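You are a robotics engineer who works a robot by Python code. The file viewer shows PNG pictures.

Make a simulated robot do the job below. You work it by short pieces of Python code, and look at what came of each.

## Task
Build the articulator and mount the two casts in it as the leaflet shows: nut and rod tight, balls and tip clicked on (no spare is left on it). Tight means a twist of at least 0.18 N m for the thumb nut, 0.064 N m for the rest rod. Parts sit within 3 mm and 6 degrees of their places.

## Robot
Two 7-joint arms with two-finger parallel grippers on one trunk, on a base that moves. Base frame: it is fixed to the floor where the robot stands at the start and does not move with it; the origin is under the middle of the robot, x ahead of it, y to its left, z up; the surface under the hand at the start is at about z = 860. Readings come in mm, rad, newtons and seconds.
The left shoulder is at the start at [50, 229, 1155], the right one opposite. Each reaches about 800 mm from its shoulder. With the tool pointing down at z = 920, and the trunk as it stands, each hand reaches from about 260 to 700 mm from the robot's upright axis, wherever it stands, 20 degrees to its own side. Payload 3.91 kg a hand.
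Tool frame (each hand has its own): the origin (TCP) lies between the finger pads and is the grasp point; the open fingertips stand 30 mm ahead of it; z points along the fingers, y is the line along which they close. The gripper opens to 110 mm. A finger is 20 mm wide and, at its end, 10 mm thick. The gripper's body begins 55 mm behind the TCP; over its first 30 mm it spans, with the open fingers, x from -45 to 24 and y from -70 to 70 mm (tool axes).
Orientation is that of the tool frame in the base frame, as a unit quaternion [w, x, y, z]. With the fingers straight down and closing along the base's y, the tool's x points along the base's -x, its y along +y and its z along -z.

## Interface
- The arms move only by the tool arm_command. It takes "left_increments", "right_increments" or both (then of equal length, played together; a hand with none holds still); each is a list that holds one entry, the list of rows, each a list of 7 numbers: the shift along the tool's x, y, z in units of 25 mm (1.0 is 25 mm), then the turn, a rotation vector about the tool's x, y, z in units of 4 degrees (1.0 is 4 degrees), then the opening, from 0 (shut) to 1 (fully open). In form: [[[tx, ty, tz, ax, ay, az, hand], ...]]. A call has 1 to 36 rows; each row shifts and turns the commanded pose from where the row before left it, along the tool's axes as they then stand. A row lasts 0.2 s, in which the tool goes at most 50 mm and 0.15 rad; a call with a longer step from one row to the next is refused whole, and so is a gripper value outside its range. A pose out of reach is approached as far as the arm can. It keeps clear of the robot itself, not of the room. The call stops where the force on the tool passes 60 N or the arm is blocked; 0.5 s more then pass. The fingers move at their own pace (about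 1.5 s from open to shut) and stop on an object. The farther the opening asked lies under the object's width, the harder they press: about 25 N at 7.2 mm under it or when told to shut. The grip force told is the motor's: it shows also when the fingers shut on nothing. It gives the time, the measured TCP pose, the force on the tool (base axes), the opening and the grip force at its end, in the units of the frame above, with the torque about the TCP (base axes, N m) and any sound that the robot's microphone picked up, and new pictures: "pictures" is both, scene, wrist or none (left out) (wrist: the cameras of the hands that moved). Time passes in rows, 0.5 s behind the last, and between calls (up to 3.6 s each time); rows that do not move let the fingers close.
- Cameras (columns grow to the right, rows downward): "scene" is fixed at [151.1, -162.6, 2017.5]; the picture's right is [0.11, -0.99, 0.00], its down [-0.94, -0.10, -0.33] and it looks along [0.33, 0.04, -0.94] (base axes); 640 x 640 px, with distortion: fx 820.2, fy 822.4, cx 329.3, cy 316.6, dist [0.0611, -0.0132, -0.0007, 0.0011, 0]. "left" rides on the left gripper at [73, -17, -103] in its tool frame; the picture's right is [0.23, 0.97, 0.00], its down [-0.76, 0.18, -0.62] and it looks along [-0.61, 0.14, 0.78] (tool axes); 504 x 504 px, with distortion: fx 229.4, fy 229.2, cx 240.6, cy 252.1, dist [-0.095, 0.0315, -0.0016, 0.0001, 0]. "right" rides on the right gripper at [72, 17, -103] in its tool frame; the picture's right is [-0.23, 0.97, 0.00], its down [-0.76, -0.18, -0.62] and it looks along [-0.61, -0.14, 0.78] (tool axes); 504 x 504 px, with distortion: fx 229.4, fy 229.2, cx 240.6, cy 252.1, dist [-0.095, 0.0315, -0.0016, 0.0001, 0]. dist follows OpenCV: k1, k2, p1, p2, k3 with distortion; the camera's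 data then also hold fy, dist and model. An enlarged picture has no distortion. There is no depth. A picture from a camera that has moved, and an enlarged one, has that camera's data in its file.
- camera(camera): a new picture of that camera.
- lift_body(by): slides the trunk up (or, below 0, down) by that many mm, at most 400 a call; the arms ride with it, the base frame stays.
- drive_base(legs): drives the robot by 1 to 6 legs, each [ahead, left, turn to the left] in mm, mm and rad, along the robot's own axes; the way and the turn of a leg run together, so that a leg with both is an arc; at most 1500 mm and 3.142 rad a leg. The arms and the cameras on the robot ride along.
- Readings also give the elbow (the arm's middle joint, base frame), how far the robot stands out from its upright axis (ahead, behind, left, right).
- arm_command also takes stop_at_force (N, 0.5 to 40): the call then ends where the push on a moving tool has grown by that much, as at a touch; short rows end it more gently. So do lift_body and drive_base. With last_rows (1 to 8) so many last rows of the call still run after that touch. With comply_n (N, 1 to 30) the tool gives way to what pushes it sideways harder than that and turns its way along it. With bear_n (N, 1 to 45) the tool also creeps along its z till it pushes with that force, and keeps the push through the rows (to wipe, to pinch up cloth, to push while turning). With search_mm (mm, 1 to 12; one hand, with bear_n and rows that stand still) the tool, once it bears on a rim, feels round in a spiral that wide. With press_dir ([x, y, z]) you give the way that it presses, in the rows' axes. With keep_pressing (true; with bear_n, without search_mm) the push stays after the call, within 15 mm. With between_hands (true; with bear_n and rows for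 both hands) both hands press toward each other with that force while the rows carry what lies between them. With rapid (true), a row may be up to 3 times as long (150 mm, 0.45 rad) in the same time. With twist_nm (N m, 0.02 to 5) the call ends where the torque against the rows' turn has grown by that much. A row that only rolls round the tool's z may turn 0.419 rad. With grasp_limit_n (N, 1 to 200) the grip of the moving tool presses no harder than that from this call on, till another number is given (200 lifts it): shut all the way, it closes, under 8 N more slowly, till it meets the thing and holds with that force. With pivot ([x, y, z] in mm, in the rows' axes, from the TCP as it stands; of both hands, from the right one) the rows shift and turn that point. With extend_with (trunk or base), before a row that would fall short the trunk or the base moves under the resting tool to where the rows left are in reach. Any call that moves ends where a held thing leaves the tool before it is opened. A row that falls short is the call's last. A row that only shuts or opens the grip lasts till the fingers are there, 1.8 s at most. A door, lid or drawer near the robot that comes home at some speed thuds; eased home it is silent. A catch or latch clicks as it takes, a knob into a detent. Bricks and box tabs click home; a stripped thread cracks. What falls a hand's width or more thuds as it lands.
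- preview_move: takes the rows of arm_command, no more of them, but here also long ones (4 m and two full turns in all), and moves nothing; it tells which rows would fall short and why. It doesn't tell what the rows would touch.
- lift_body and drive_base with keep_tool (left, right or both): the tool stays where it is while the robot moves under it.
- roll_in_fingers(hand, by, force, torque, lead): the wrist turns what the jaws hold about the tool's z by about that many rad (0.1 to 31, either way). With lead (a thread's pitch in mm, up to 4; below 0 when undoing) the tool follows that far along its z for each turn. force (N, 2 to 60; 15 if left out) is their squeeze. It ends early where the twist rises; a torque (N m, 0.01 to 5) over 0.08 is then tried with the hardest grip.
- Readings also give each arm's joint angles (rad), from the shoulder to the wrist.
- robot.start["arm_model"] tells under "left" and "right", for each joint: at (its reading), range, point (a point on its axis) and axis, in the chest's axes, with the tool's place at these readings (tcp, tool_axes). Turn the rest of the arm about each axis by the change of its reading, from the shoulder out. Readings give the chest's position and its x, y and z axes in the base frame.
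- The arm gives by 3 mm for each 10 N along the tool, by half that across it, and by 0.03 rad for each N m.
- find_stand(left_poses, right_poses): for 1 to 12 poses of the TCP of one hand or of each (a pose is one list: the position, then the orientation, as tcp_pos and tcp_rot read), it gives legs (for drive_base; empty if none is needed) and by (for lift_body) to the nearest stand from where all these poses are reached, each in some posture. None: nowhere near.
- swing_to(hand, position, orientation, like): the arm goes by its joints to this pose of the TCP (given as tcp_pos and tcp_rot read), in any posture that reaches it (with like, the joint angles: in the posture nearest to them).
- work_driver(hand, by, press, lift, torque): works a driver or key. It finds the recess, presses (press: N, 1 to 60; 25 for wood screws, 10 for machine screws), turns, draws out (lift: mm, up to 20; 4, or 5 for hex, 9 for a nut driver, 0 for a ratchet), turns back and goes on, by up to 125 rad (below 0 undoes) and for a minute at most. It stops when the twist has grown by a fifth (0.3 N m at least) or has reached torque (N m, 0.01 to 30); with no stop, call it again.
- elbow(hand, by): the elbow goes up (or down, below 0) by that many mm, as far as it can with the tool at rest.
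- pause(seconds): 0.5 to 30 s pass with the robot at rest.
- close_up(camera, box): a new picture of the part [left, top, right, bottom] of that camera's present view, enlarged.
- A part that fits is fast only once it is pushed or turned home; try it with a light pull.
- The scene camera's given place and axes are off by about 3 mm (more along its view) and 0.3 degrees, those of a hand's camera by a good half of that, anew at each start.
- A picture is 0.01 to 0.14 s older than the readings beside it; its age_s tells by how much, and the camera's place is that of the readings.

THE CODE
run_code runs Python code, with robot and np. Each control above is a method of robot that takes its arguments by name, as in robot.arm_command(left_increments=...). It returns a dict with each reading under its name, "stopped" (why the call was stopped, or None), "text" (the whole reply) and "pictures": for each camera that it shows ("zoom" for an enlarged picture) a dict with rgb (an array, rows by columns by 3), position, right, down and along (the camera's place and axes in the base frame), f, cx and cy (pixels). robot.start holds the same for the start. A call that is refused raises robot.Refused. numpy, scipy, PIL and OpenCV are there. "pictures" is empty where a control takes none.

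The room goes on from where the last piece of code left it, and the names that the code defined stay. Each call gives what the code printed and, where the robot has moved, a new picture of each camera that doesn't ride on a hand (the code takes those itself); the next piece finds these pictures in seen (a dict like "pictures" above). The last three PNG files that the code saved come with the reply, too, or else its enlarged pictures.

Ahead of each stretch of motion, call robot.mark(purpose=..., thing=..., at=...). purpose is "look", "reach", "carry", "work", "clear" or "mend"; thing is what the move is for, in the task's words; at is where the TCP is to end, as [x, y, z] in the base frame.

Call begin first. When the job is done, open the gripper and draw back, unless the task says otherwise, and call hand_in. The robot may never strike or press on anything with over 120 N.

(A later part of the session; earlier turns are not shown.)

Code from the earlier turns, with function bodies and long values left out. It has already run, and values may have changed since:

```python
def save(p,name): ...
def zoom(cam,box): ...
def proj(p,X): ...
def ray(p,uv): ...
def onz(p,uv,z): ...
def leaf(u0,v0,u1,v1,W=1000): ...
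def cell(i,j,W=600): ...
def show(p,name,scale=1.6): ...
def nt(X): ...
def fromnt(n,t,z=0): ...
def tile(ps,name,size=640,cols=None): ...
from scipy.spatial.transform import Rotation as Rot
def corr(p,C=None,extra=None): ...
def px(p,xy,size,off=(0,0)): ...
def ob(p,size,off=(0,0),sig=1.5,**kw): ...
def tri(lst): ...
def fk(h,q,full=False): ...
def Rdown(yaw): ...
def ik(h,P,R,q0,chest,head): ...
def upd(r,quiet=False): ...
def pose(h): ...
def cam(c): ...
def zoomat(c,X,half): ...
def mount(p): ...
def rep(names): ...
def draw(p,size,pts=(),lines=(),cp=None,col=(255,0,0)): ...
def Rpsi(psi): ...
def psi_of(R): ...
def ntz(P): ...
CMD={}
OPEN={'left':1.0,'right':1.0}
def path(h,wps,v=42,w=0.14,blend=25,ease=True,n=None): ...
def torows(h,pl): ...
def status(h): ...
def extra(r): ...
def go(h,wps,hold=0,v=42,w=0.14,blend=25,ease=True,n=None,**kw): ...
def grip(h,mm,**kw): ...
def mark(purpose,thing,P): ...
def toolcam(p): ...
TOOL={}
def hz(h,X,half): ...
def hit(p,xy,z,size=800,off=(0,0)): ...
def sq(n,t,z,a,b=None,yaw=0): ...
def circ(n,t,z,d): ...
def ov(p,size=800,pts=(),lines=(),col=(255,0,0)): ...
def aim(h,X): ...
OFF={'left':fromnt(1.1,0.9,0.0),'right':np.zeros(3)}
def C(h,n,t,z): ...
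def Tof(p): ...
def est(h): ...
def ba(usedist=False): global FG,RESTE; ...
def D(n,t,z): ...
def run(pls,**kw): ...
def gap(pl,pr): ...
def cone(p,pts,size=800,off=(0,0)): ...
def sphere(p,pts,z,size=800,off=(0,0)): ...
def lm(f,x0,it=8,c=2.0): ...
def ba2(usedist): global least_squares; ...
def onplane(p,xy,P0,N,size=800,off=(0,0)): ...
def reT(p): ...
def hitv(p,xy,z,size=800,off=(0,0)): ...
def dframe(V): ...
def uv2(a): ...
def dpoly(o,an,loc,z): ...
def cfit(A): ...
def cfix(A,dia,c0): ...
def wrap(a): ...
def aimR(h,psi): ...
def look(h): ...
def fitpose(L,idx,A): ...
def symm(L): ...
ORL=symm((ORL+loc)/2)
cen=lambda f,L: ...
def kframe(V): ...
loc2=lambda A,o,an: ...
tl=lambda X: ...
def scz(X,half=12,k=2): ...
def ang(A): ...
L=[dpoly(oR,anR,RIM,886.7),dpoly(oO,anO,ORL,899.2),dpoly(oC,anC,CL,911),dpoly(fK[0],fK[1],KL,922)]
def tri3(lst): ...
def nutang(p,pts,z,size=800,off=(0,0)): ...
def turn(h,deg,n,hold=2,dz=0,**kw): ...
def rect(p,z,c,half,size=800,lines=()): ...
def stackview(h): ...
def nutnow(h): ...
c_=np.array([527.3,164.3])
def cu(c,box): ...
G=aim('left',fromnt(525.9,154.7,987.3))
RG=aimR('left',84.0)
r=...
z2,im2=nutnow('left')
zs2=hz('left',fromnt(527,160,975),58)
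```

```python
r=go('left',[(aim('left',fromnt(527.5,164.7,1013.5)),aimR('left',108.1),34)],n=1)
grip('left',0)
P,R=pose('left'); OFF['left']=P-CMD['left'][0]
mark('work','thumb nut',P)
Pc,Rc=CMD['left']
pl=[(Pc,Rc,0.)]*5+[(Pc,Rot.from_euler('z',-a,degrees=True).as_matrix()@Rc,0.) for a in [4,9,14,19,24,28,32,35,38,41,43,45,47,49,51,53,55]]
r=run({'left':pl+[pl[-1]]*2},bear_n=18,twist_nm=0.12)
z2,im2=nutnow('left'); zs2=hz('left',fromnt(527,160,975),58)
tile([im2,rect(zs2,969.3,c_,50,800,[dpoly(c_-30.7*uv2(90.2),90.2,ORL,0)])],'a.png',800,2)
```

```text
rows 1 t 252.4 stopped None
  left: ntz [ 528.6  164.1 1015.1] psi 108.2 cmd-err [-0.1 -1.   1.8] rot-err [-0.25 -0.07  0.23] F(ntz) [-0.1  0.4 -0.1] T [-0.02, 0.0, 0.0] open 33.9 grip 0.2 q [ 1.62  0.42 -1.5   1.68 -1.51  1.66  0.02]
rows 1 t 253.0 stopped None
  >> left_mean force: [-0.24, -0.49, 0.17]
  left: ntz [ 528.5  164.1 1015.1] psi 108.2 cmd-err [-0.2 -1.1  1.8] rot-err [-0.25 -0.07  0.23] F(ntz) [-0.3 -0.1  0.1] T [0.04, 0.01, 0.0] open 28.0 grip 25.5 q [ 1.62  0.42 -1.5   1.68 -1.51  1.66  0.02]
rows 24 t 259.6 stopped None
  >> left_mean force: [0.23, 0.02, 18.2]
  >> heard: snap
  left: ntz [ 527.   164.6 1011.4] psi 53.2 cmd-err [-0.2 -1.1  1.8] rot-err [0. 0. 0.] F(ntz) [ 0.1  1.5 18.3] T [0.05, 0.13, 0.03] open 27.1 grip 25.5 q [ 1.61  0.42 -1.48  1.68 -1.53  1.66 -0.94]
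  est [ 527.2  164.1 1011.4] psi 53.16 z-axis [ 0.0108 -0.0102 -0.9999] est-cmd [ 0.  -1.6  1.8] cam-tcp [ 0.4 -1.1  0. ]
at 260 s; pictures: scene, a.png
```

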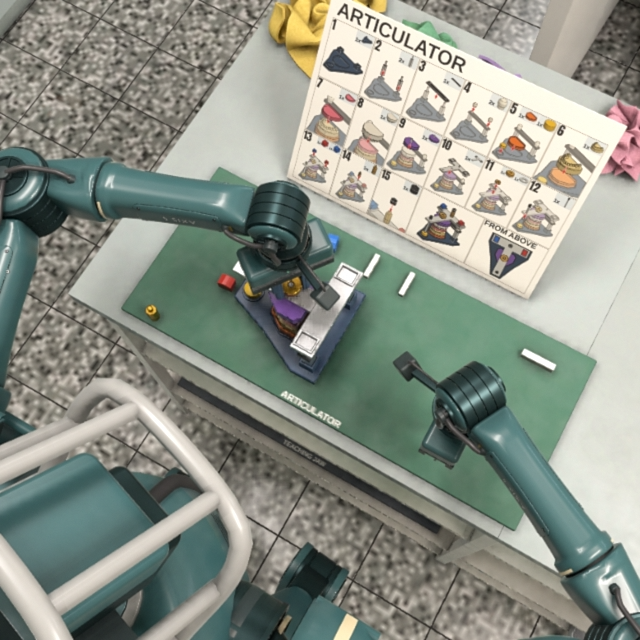

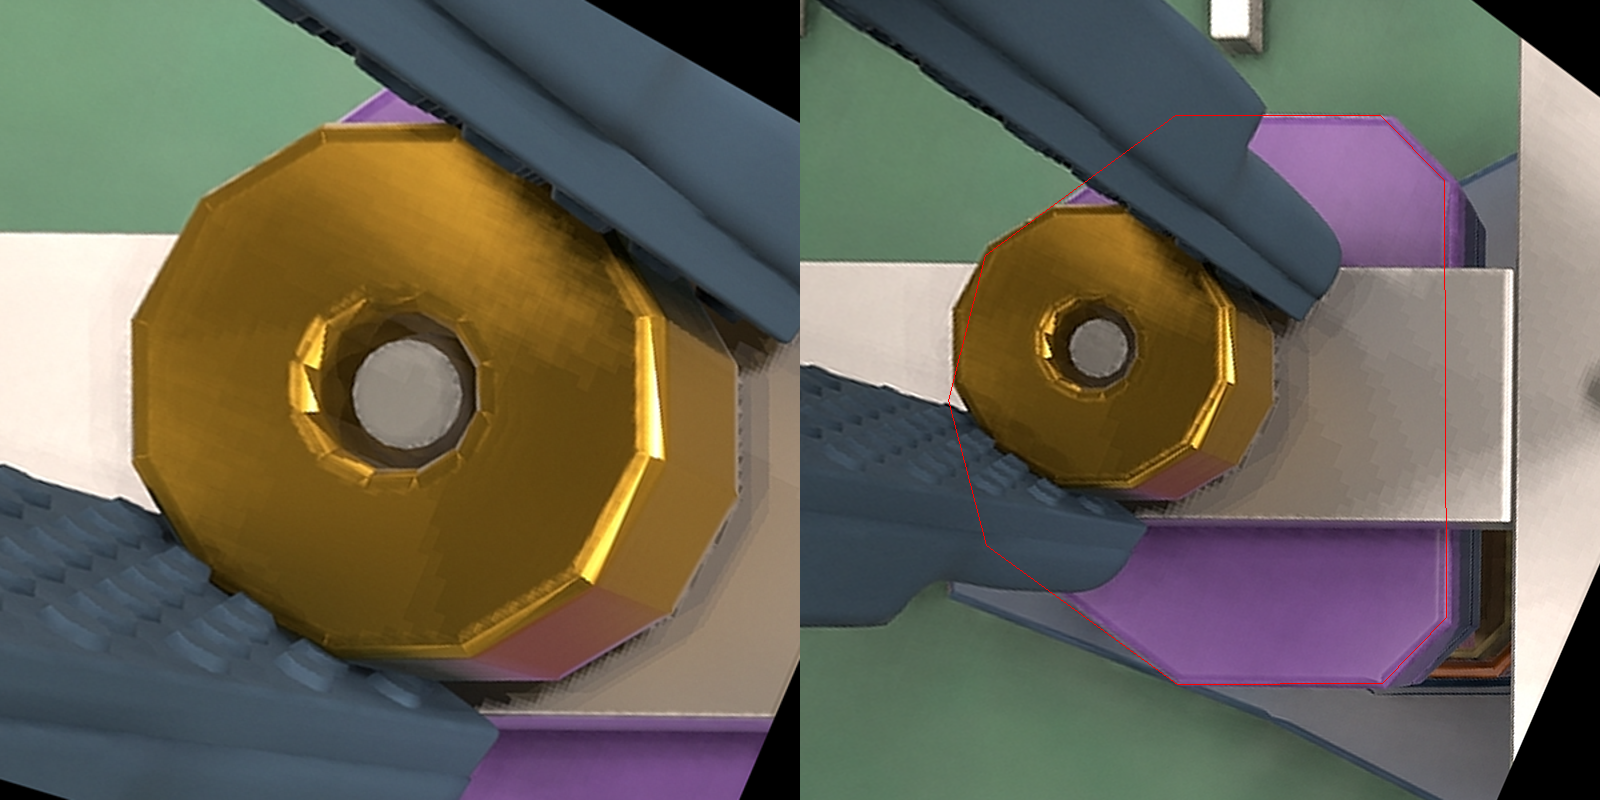

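```python
r=upd(robot.pause(seconds=0.5),True); status('left')
OFF['left']=np.zeros(3); P,R=pose('left'); CMD['left']=[P,R]
grip('left',33)
look('left')
r=go('left',[(aim('left',fromnt(527.7,164.3,1014.5)),aimR('left',61.5),33)],n=2)
look('left')
```

```text
left: ntz [ 527.   164.6 1011.4] psi 53.2 cmd-err [-0.2 -1.1  1.8] rot-err [ 0.03 -0.11  0.  ] F(ntz) [ 0.7  0.3 18. ] T [0.0, 0.15, 0.07] open 27.1 grip 25.6 q [ 1.61  0.42 -1.48  1.68 -1.53  1.66 -0.94]
rows 1 t 261.1 stopped None
  >> left_mean force: [-0.36, 0.05, 0.41]
  left: ntz [ 528.8  165.  1011.3] psi 53.2 cmd-err [ 1.8  0.4 -0.1] rot-err [0.11 0.03 0.  ] F(ntz) [ 0.  -0.9 -0.9] T [0.0, 0.0, 0.01] open 33.2 grip 0.1 q [ 1.61  0.42 -1.48  1.68 -1.54  1.66 -0.94]
  est [ 529.2  164.3 1011.2] psi 53.15 z-axis [ 0.0108 -0.0071 -0.9999] est-cmd [ 2.2 -0.3 -0.2] cam-tcp [ 0.9 -1.4 -0.2]
rows 2 t 261.8 stopped None
  >> heard: snap
  left: ntz [ 526.5  163.3 1007.7] psi 61.2 cmd-err [ 1.  -1.3 -7. ] rot-err [ 0.1  0.4 -0.3] F(ntz) [-0.4 -1.1  6.2] T [-0.23, -0.03, -0.04] open 33.2 grip 0.3 q [ 1.6   0.41 -1.49  1.67 -1.52  1.66 -0.81]
  est [ 527.   163.1 1008.3] psi 61.26 z-axis [-0.0081 -0.0018 -1.    ] est-cmd [ 1.5 -1.4 -6.4] cam-tcp [ 1.1 -0.3  1.2]
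at 262 s; pictures: scene
```

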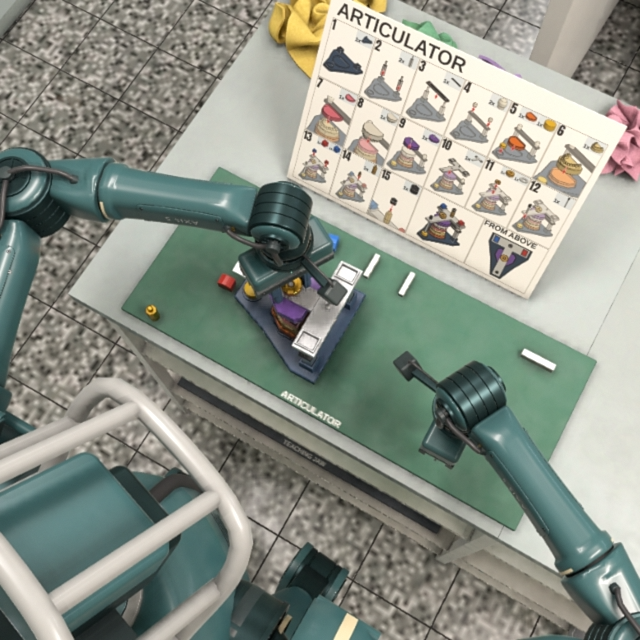

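```python
P,R=pose('left'); CMD['left']=[TOOL['left'][0]-np.array([0,0,1.9]),CMD['left'][1]]
mark('mend','thumb nut',fromnt(527.6,164.2,1014))
r=go('left',[(fromnt(527.6,164.2,1014.2),None,33)],n=2)
z2,im2=nutnow('left'); zs2=hz('left',fromnt(527,160,975),58)
tile([im2,rect(zs2,969.3,c_,50,800,[dpoly(c_-30.7*uv2(90.2),90.2,ORL,0)])],'a.png',800,2)
```

```text
rows 2 t 262.4 stopped None
  left: ntz [ 526.   165.8 1012.6] psi 61.3 cmd-err [-1.6  1.6 -1.6] rot-err [ 0.28  0.58 -0.19] F(ntz) [-0.6  0.6 -0.7] T [0.04, 0.01, 0.0] open 33.2 grip 0.0 q [ 1.61  0.41 -1.48  1.66 -1.52  1.68 -0.81]
  est [ 526.2  165.4 1012.5] psi 61.27 z-axis [-0.0122  0.0014 -0.9999] est-cmd [-1.4  1.2 -1.7] cam-tcp [ 0.4 -0.8 -0.1]
at 262 s; pictures: scene, a.png
```

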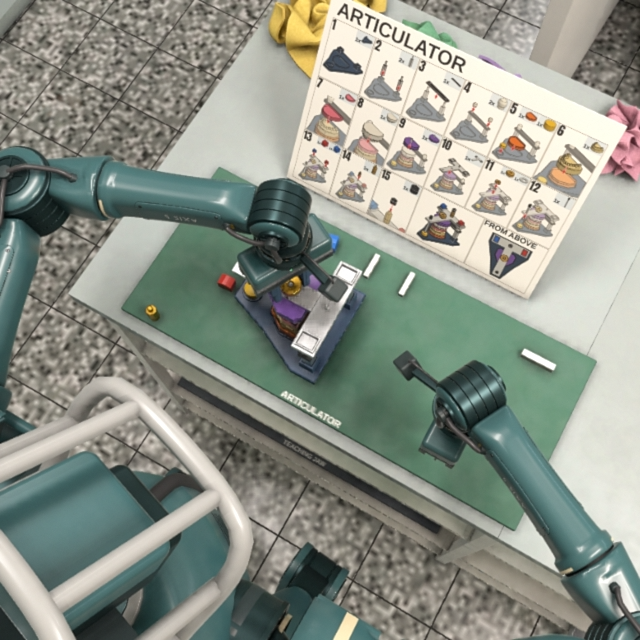

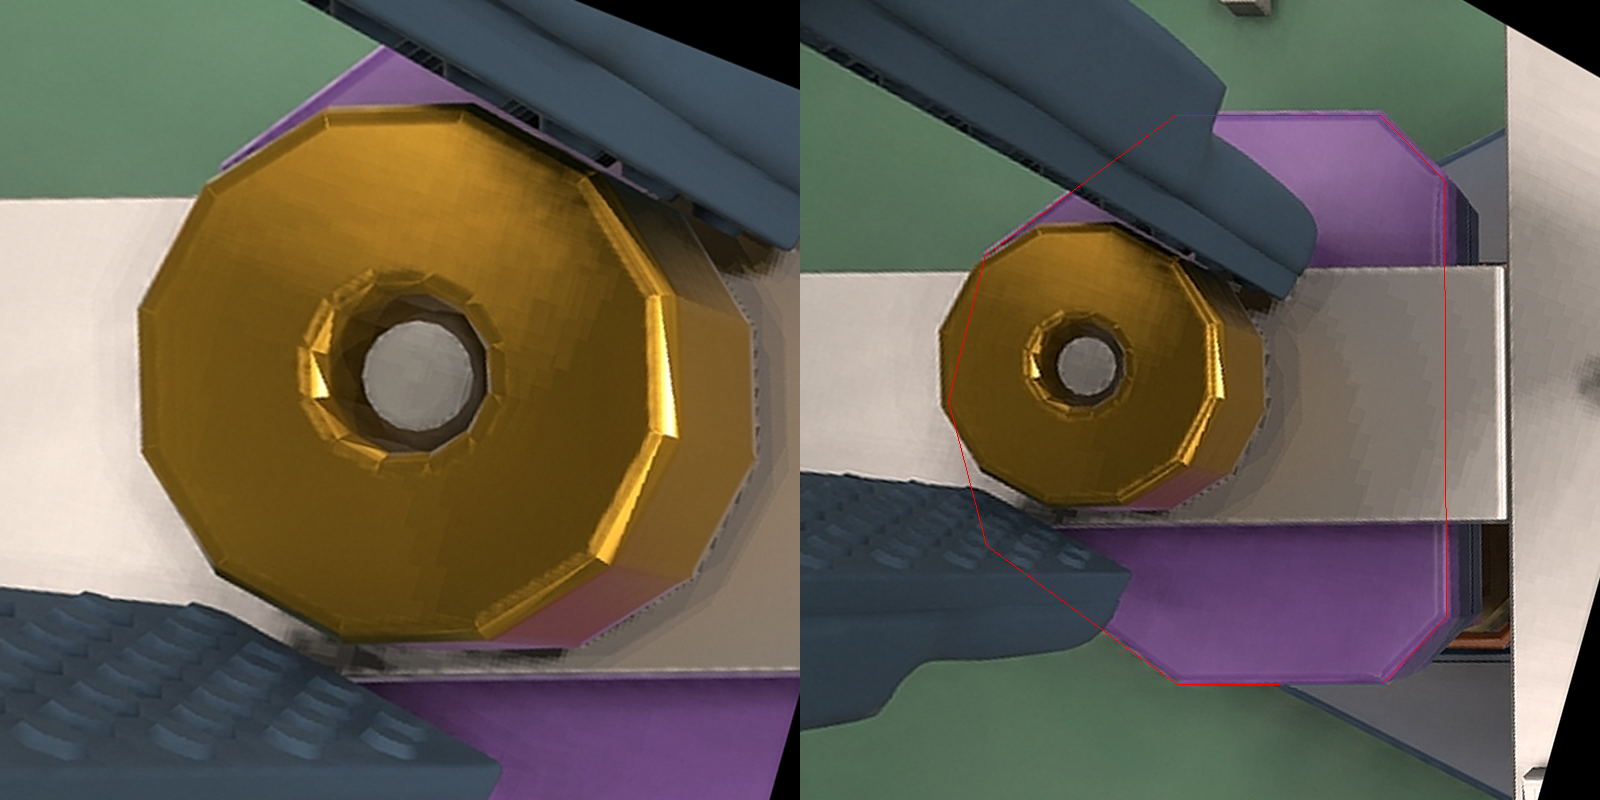

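```python
r=go('left',[(aim('left',fromnt(527.7,165.0,1014.6)),None,31)],n=1)
grip('left',0)
P,R=pose('left'); OFF['left']=P-CMD['left'][0]
mark('work','thumb nut',P)
Pc,Rc=CMD['left']
pl=[(Pc,Rc,0.)]*4+[(Pc,Rot.from_euler('z',-a,degrees=True).as_matrix()@Rc,0.) for a in np.arange(3,46,2.0)]
r=run({'left':pl+[pl[-1]]*2},bear_n=17,twist_nm=0.23)
z2,im2=nutnow('left'); zs2=hz('left',fromnt(527,160,975),58)
tile([im2,rect(zs2,969.3,c_,50,800,[dpoly(c_-30.7*uv2(90.2),90.2,ORL,0)])],'a.png',800,2)
```

```text
rows 1 t 263.2 stopped None
  left: ntz [ 527.4  165.1 1014.5] psi 61.3 cmd-err [-1.7  1.3 -1.8] rot-err [ 0.43  0.51 -0.19] F(ntz) [ 0.7 -0.3 -0.2] T [0.01, 0.01, 0.0] open 31.2 grip 0.1 q [ 1.61  0.41 -1.48  1.66 -1.51  1.68 -0.81]
rows 1 t 263.8 stopped None
  >> left_mean force: [0.53, 0.25, 0.89]
  left: ntz [ 527.3  165.1 1014.4] psi 61.2 cmd-err [-1.8  1.3 -1.9] rot-err [ 0.43  0.51 -0.3 ] F(ntz) [ 0.1 -0.1  1.5] T [0.0, -0.02, 0.0] open 28.1 grip 25.0 q [ 1.61  0.41 -1.48  1.66 -1.51  1.68 -0.81]
rows 28 t 269.2 stopped stopped in row 16 (left hand): the torque grew by the amount asked; the commanded pose is now the measured one
  left: ntz [ 530.   164.4 1012.2] psi 38.6 cmd-err [-1.8  1.3 -1.9] rot-err [0. 0. 0.] F(ntz) [-1.   0.6  2.7] T [0.05, 0.0, -0.01] open 27.3 grip 24.7 q [ 1.6   0.41 -1.48  1.66 -1.53  1.68 -1.21]
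  est [ 530.7  165.  1012.2] psi 38.61 z-axis [-0.0021 -0.0016 -1.    ] est-cmd [-1.1  1.9 -1.9] cam-tcp [ 1.4  1.2 -0.1]
at 269 s; pictures: scene, a.png
```

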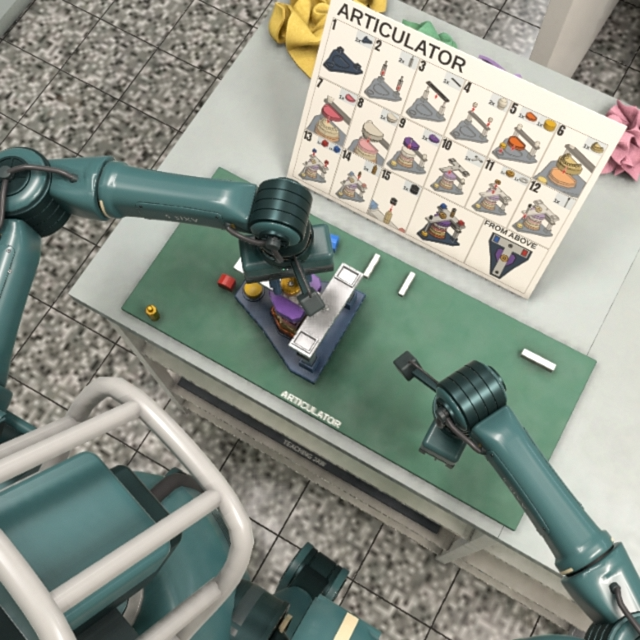

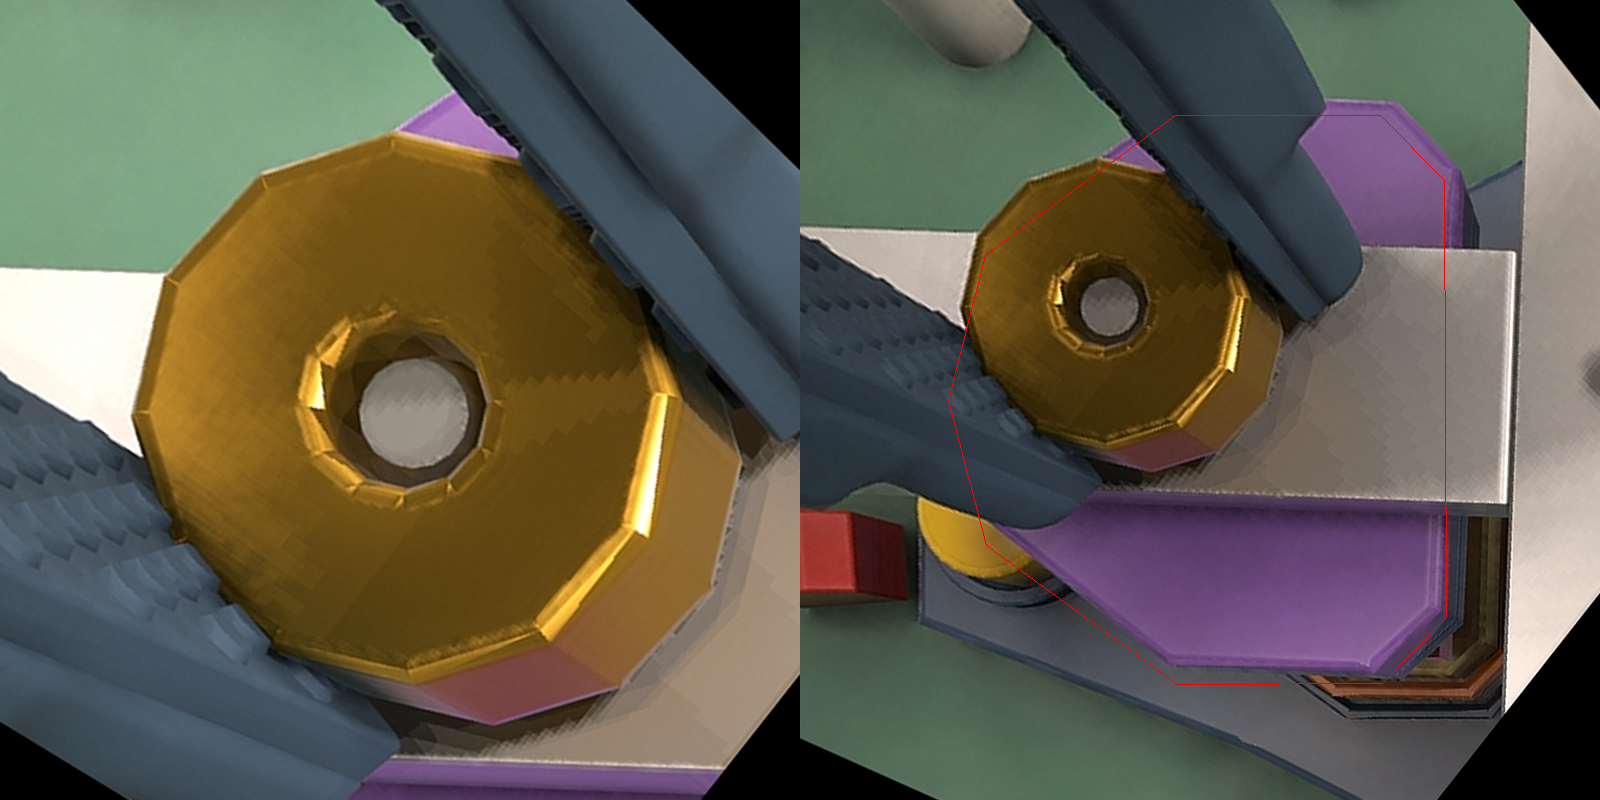

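```python
OFF['left']=np.zeros(3); P,R=pose('left'); CMD['left']=[TOOL['left'][0].copy(),R]
r=go('left',[(CMD['left'][0],None,33),(fromnt(528.6,164.7,1014.5),Rpsi(48.5),33)],n=3,hold=1,blend=0)
z2,im2=nutnow('left'); zs2=hz('left',fromnt(527,160,975),58)
tile([im2,rect(zs2,969.3,c_,50,800,[dpoly(c_-30.7*uv2(90.2),90.2,ORL,0)])],'a.png',800,2)
```

```text
rows 4 t 270.2 stopped None
  left: ntz [ 528.6  164.4 1014.1] psi 48.7 cmd-err [-0.  -0.3 -0.4] rot-err [-0.25  0.06  0.18] F(ntz) [ 0.3 -0.3  0.4] T [-0.01, 0.0, -0.04] open 33.1 grip 0.1 q [ 1.61  0.42 -1.47  1.67 -1.53  1.67 -1.02]
  est [ 529.2  164.2 1013.9] psi 48.71 z-axis [ 0.0019 -0.0039 -1.    ] est-cmd [ 0.6 -0.5 -0.6] cam-tcp [ 1.2 -0.4 -0.4]
at 270 s; pictures: scene, a.png
```

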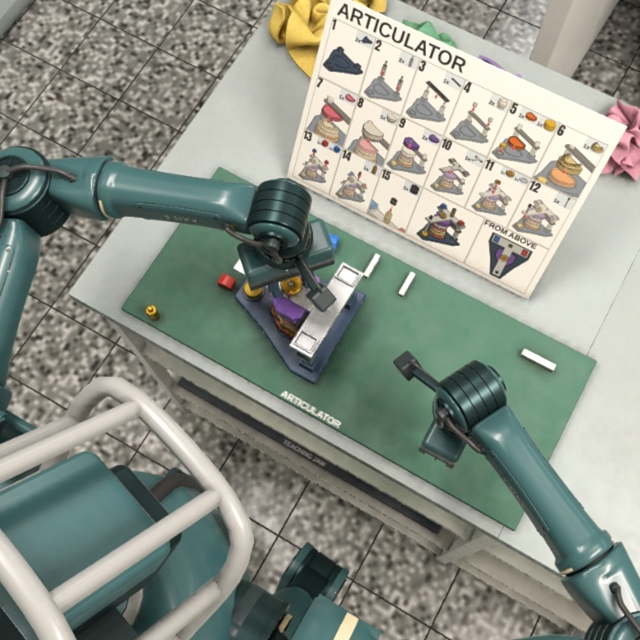

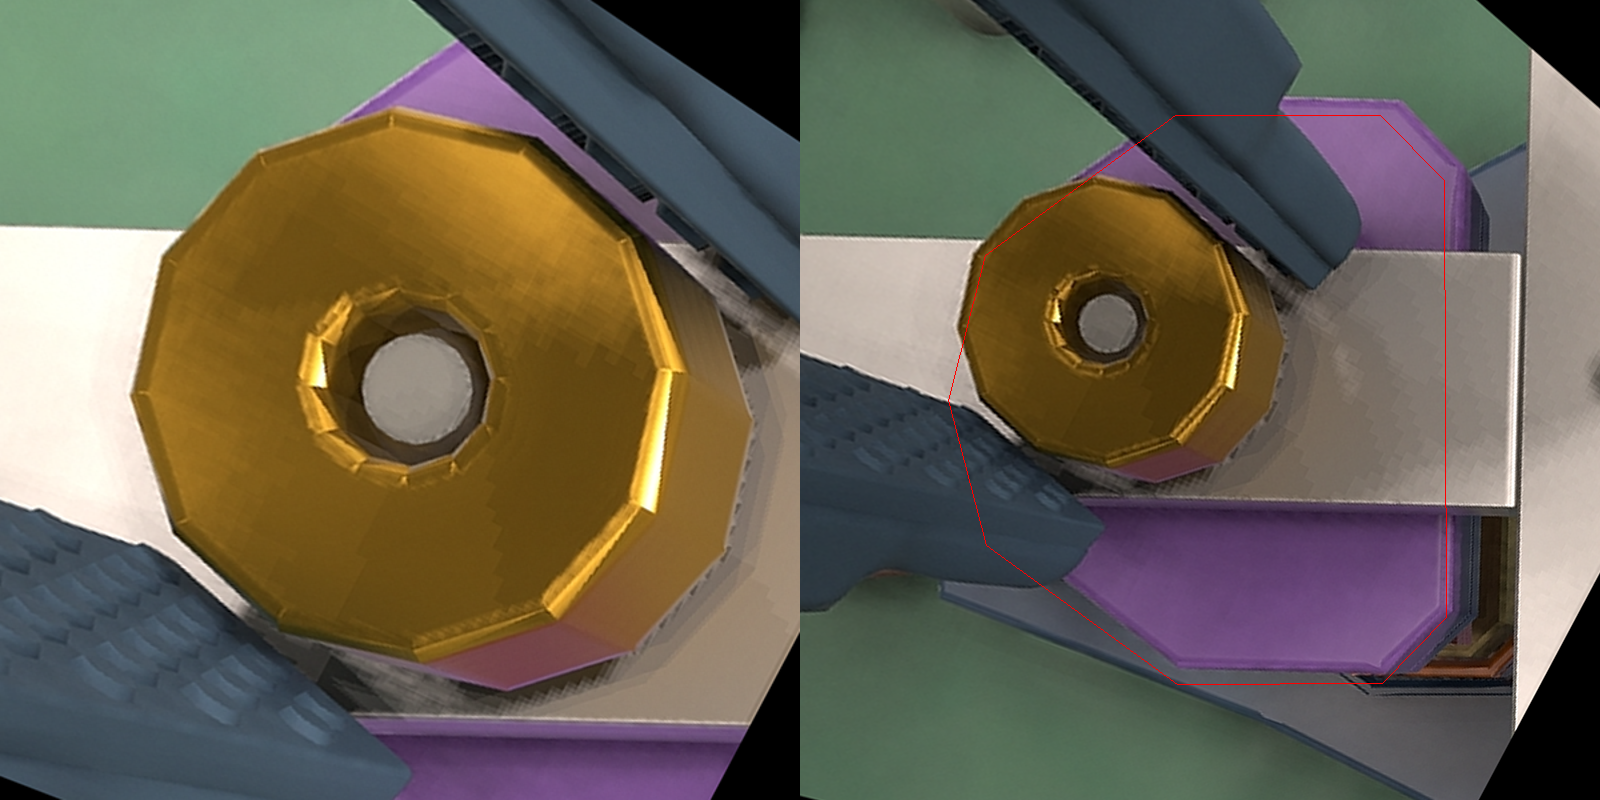

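```python
b_=scz(fromnt(503,150,925),22,1); b2=scz(fromnt(475,110,915),30,1)
tile([ov(b_,800,lines=L),ov(b2,800,lines=L,pts=[fromnt(472.3,107,983.3),fromnt(471.6,105.5,948.5)])],'a.png',800)
```

```text
at 270 s; pictures: a.png
```

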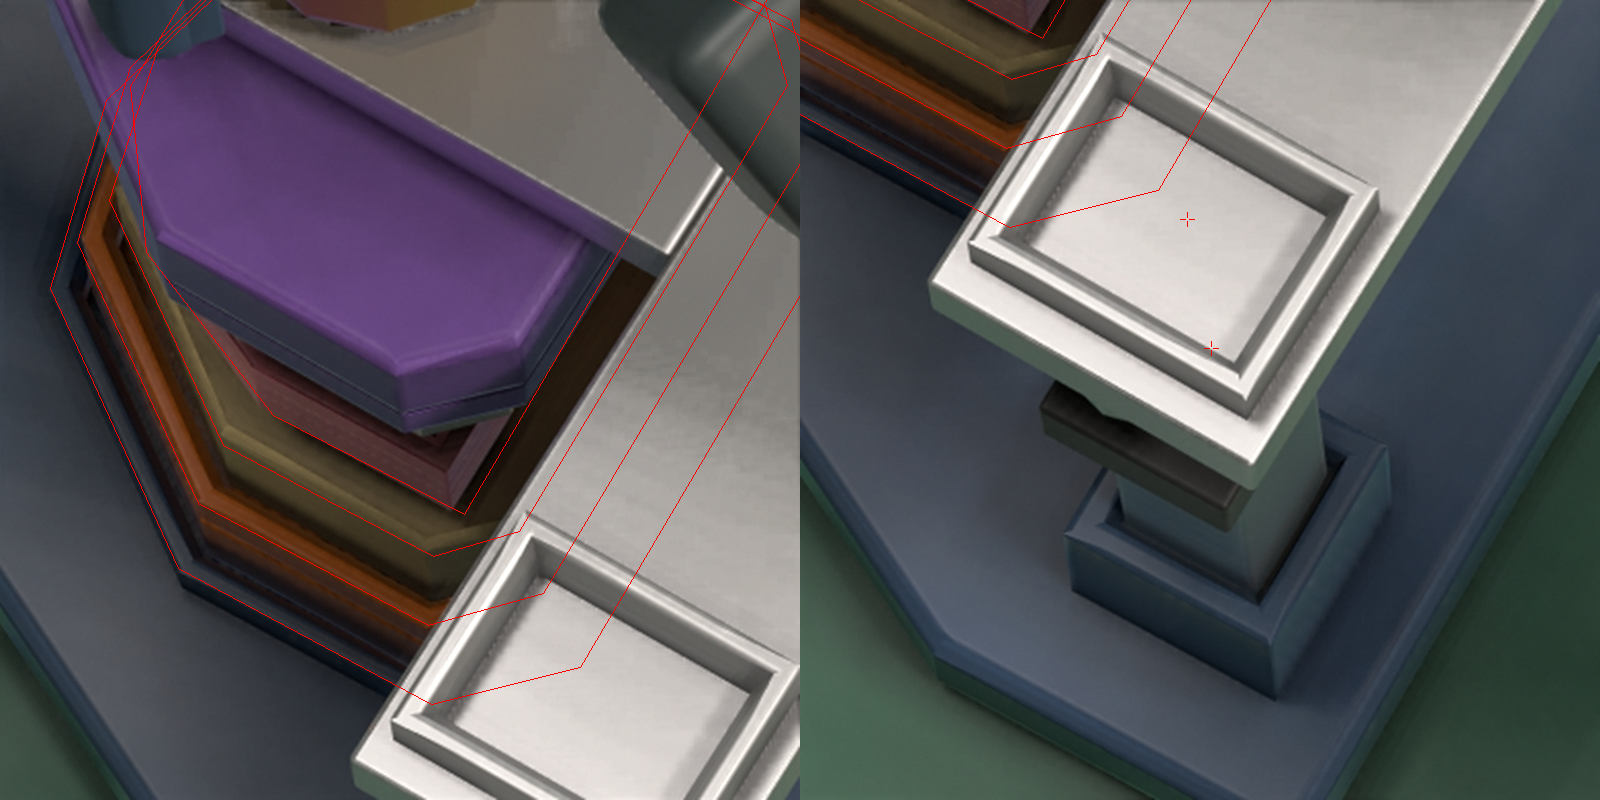

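```python
r=go('left',[(aim('left',fromnt(529.8,163.9,1014.5)),aimR('left',47.8),31)],n=1)
grip('left',0)
mark('work','thumb nut',fromnt(526.8,164.6,1014))
look('left')
r=go('left',[(aim('left',fromnt(526.6,164.6,1014.2)),None,0)],n=2,hold=1)
P,R=pose('left'); OFF['left']=P-CMD['left'][0]
z2,im2=nutnow('left'); zs2=hz('left',fromnt(527,160,975),58)
tile([im2,rect(zs2,969.3,c_,50,800,[dpoly(c_-30.7*uv2(90.2),90.2,ORL,0)])],'a.png',800,2)
```

```text
rows 1 t 271.3 stopped None
  left: ntz [ 528.8  164.3 1015. ] psi 47.6 cmd-err [-0.4 -0.1 -0.1] rot-err [0.09 0.14 0.03] F(ntz) [ 0.8  0.  -0.3] T [0.01, -0.01, 0.01] open 31.5 grip 0.1 q [ 1.61  0.41 -1.47  1.66 -1.52  1.68 -1.04]
rows 1 t 271.9 stopped None
  >> left_mean force: [-0.01, -0.19, 0.1]
  left: ntz [ 528.8  164.3 1015. ] psi 47.6 cmd-err [-0.3 -0.1 -0.1] rot-err [0.09 0.14 0.03] F(ntz) [-0.3 -0.8 -0.8] T [0.03, -0.02, 0.0] open 28.1 grip 25.1 q [ 1.61  0.41 -1.47  1.66 -1.52  1.68 -1.04]
  est [ 529.   164.6 1014.9] psi 47.7 z-axis [-0.0022  0.0017 -1.    ] est-cmd [-0.2  0.2 -0.2] cam-tcp [ 0.3  0.6 -0.3]
rows 3 t 272.6 stopped None
  left: ntz [ 525.5  163.6 1014.8] psi 47.8 cmd-err [-1.2 -0.8  0.4] rot-err [ 0.02 -0.11  0.25] F(ntz) [2.3 0.1 2.1] T [-0.06, -0.05, 0.02] open 28.1 grip 25.5 q [ 1.61  0.41 -1.47  1.67 -1.53  1.68 -1.04]
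  est [ 526.6  164.1 1014.6] psi 47.8 z-axis [ 0.0007  0.0011 -1.    ] est-cmd [-0.2 -0.3  0.2] cam-tcp [ 2.1  0.8 -0.3]
at 273 s; pictures: scene, a.png
```

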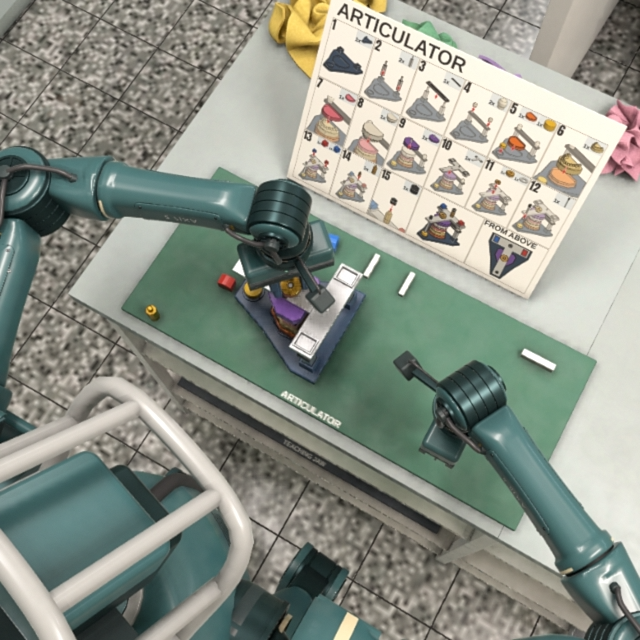

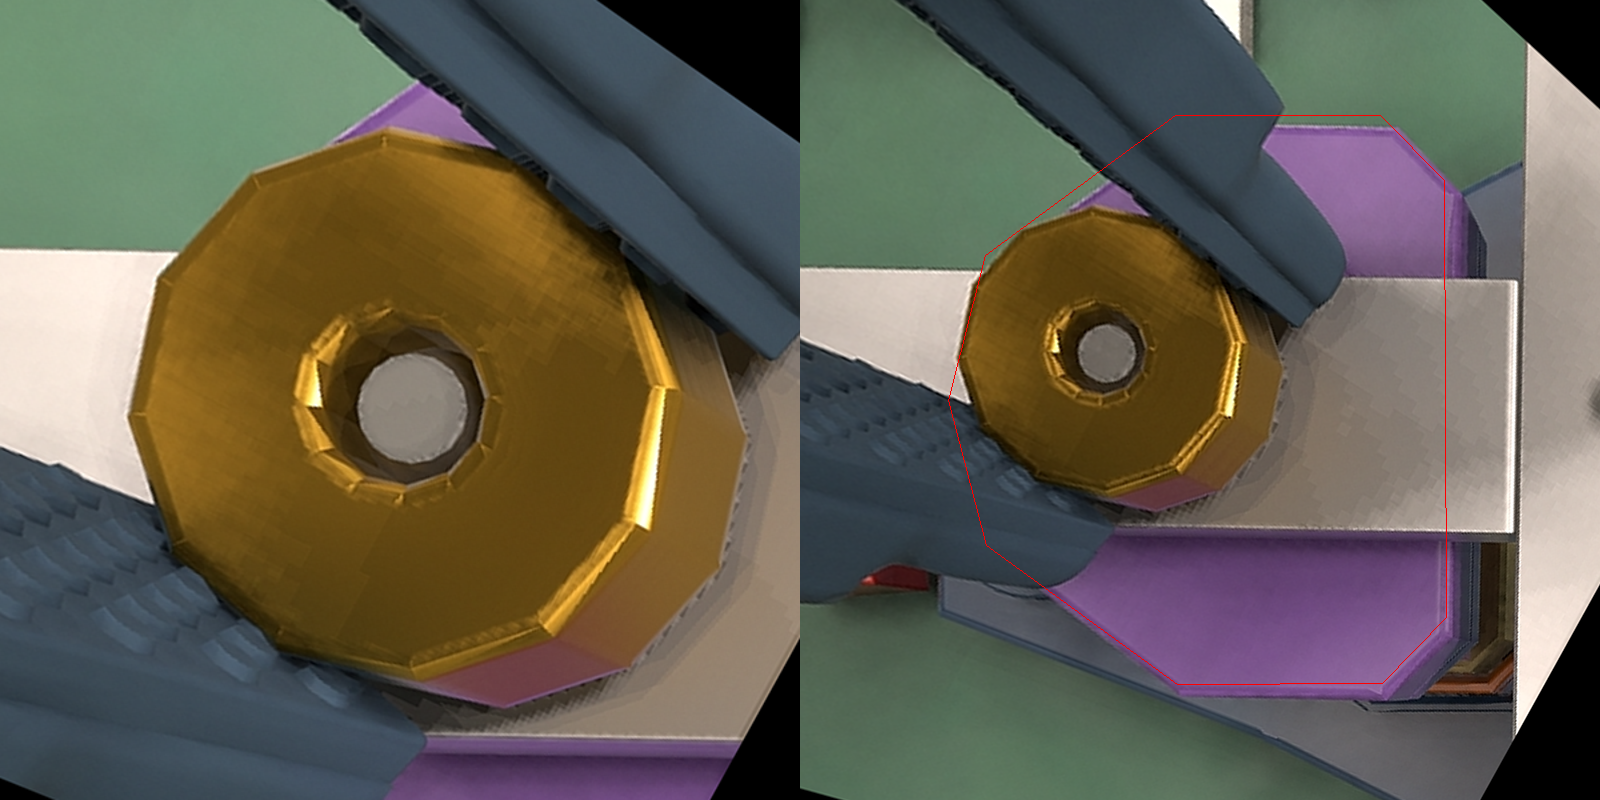

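```python
Pc,Rc=CMD['left']; Pc=Pc+D(0.5,0.3,0)
pl=[(Pc,Rc,0.)]*4+[(Pc,Rot.from_euler('z',-a,degrees=True).as_matrix()@Rc,0.) for a in np.arange(2,17,2.0)]
r=run({'left':pl+[pl[-1]]*2},bear_n=17,twist_nm=0.28)
z2,im2=nutnow('left'); zs2=hz('left',fromnt(527,160,975),58)
tile([im2,rect(zs2,969.3,c_,50,800,[dpoly(c_-30.7*uv2(90.2),90.2,ORL,0)])],'a.png',800,2)
```

```text
rows 14 t 276.4 stopped stopped in row 12 (left hand): the torque grew by the amount asked; the commanded pose is now the measured one
  left: ntz [ 527.6  163.7 1012. ] psi 34.5 cmd-err [-1.2 -0.8  0.4] rot-err [0. 0. 0.] F(ntz) [ 0.4 -0.7  1.3] T [0.1, -0.03, -0.01] open 27.2 grip 25.1 q [ 1.6   0.42 -1.47  1.68 -1.54  1.67 -1.26]
  est [ 528.   164.2 1011.5] psi 34.59 z-axis [ 0.0074 -0.0056 -1.    ] est-cmd [-0.9 -0.3 -0.1] cam-tcp [ 0.8  1.  -1. ]
at 276 s; pictures: scene, a.png
```

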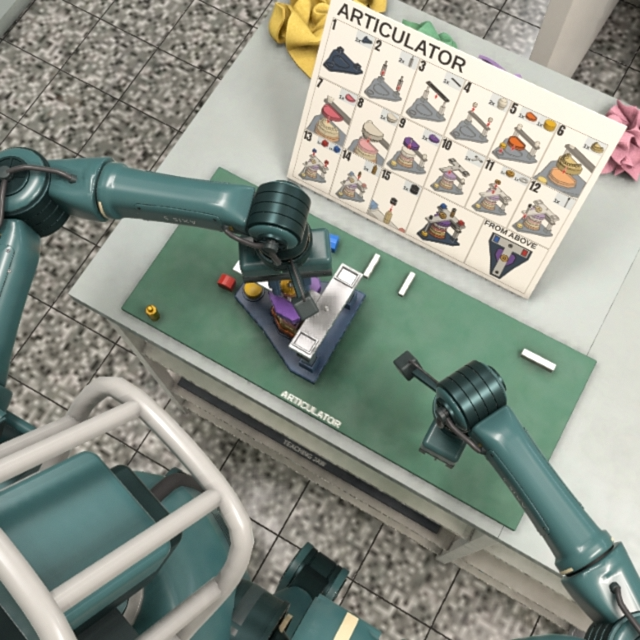

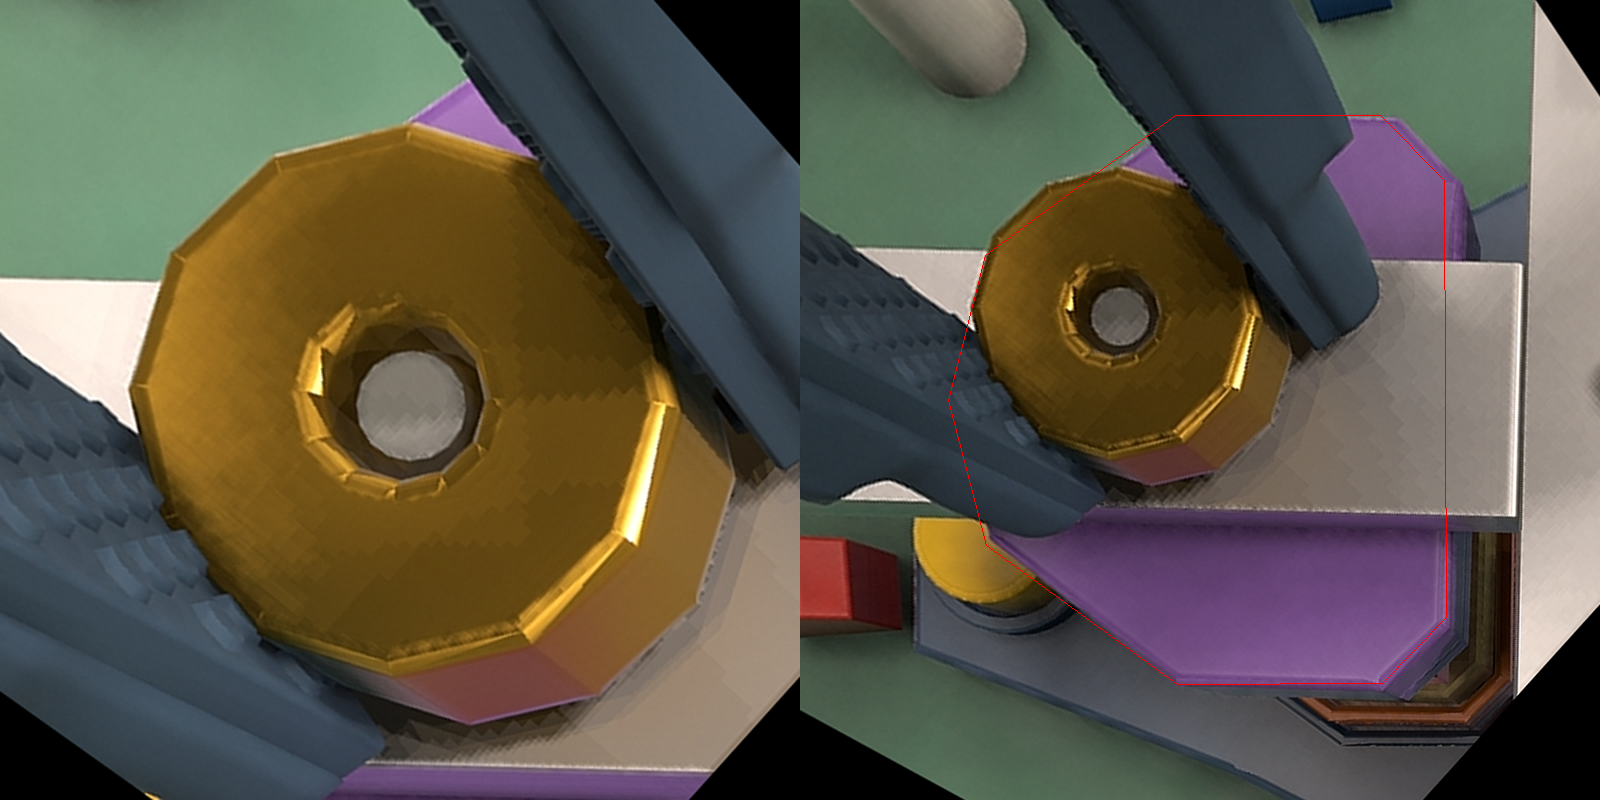

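```python
OFF['left']=np.zeros(3); P,R=pose('left'); CMD['left']=[TOOL['left'][0].copy(),R]
Pc,Rc=CMD['left']
pl=[(Pc+D(-1.0,0.4,0.3)*s_,Rot.from_euler('z',2.4*s_,degrees=True).as_matrix()@Rc,0.) for s_ in (1/3,2/3,1)]
r=run({'left':pl+[pl[-1]]},twist_nm=0.12)
z2,im2=nutnow('left'); zs2=hz('left',fromnt(527,160,975),58)
tile([im2,rect(zs2,969.3,c_,50,800,[dpoly(c_-30.7*uv2(90.2),90.2,ORL,0)])],'a.png',800,2)
```

```text
rows 4 t 277.6 stopped None
  left: ntz [ 527.   166.3 1011.7] psi 36.6 cmd-err [-0.   1.8 -0.1] rot-err [ 0.02 -0.22 -0.32] F(ntz) [ 1.2 -0.   3.2] T [0.14, -0.1, -0.01] open 27.2 grip 25.2 q [ 1.6   0.42 -1.47  1.69 -1.54  1.67 -1.23]
  est [ 527.2  165.4 1011.3] psi 36.67 z-axis [ 0.0133 -0.0056 -0.9999] est-cmd [ 0.2  0.9 -0.5] cam-tcp [ 0.3 -1.8 -0.8]
at 278 s; pictures: scene, a.png
```

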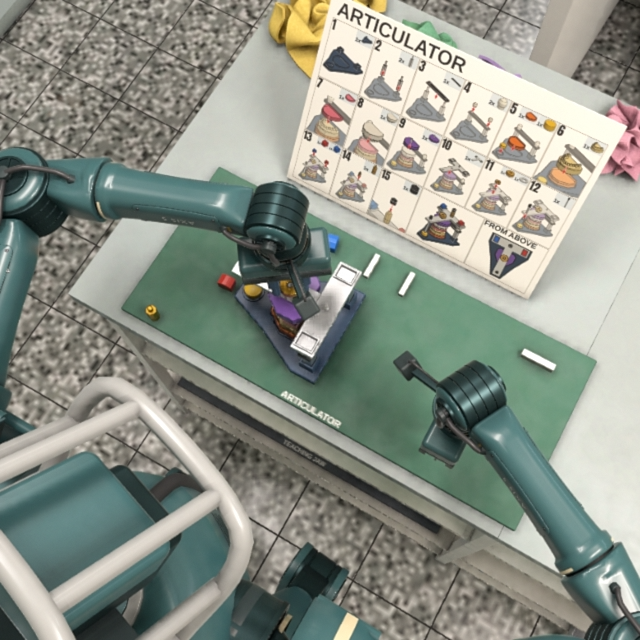

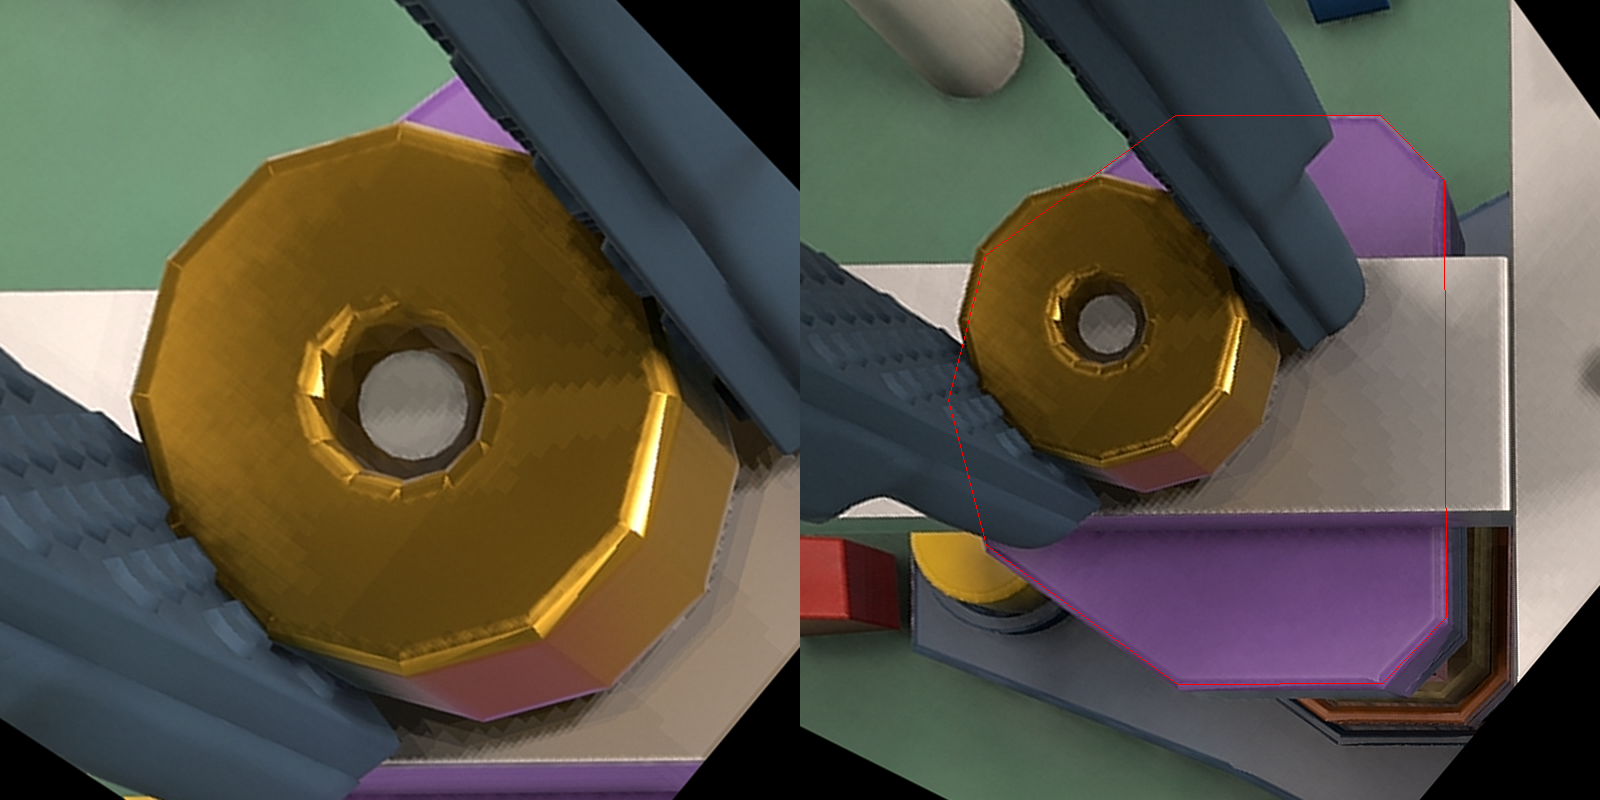

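```python
mark('clear','thumb nut',fromnt(527,165,1034))
grip('left',36)
mark('reach','pin',fromnt(636.6,250,986))
r=go('left',[(C('left',527.2,165.4,1040),None,36),(C('left',632,246,1036),Rpsi(66),32),(C('left',636.6,250,1008),Rpsi(70),32)],blend=14,hold=1)
look('left')
zp=hz('left',fromnt(636.6,250,930),60)
b_=scz(fromnt(527,170,975),75,1)
tile([ov(zp,800,pts=[fromnt(636.6,250,970),fromnt(636.6,250,903)]),ov(b_,800,lines=L,pts=[fromnt(526.6,235,978.3),fromnt(526.6,105.5,987.3),fromnt(526.6,164.5,994)])],'a.png',800)
```

```text
rows 1 t 278.4 stopped None
  >> left_mean force: [0.37, -0.53, 0.74]
  left: ntz [ 526.6  164.5 1011.8] psi 36.7 cmd-err [-0.4 -0.   0. ] rot-err [-0.05  0.35 -0.21] F(ntz) [-0.9  0.4  0. ] T [0.01, 0.0, 0.0] open 36.4 grip 0.1 q [ 1.6   0.42 -1.47  1.68 -1.54  1.67 -1.23]
rows 8 t 280.4 stopped None
  left: ntz [ 636.   248.1 1007.1] psi 69.8 cmd-err [-0.6 -1.9 -0.9] rot-err [-0.09  0.21 -0.24] F(ntz) [ 0.8 -0.1 -0.2] T [0.0, 0.0, -0.01] open 32.1 grip 0.0 q [ 1.6   0.44 -1.48  1.25 -1.58  1.67 -1.11]
  est [ 636.8  248.4 1007. ] psi 69.78 z-axis [-0.0029 -0.003  -1.    ] est-cmd [ 0.2 -1.6 -1. ] cam-tcp [ 1.5  0.7 -0.1]
at 280 s; pictures: scene, a.png
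```

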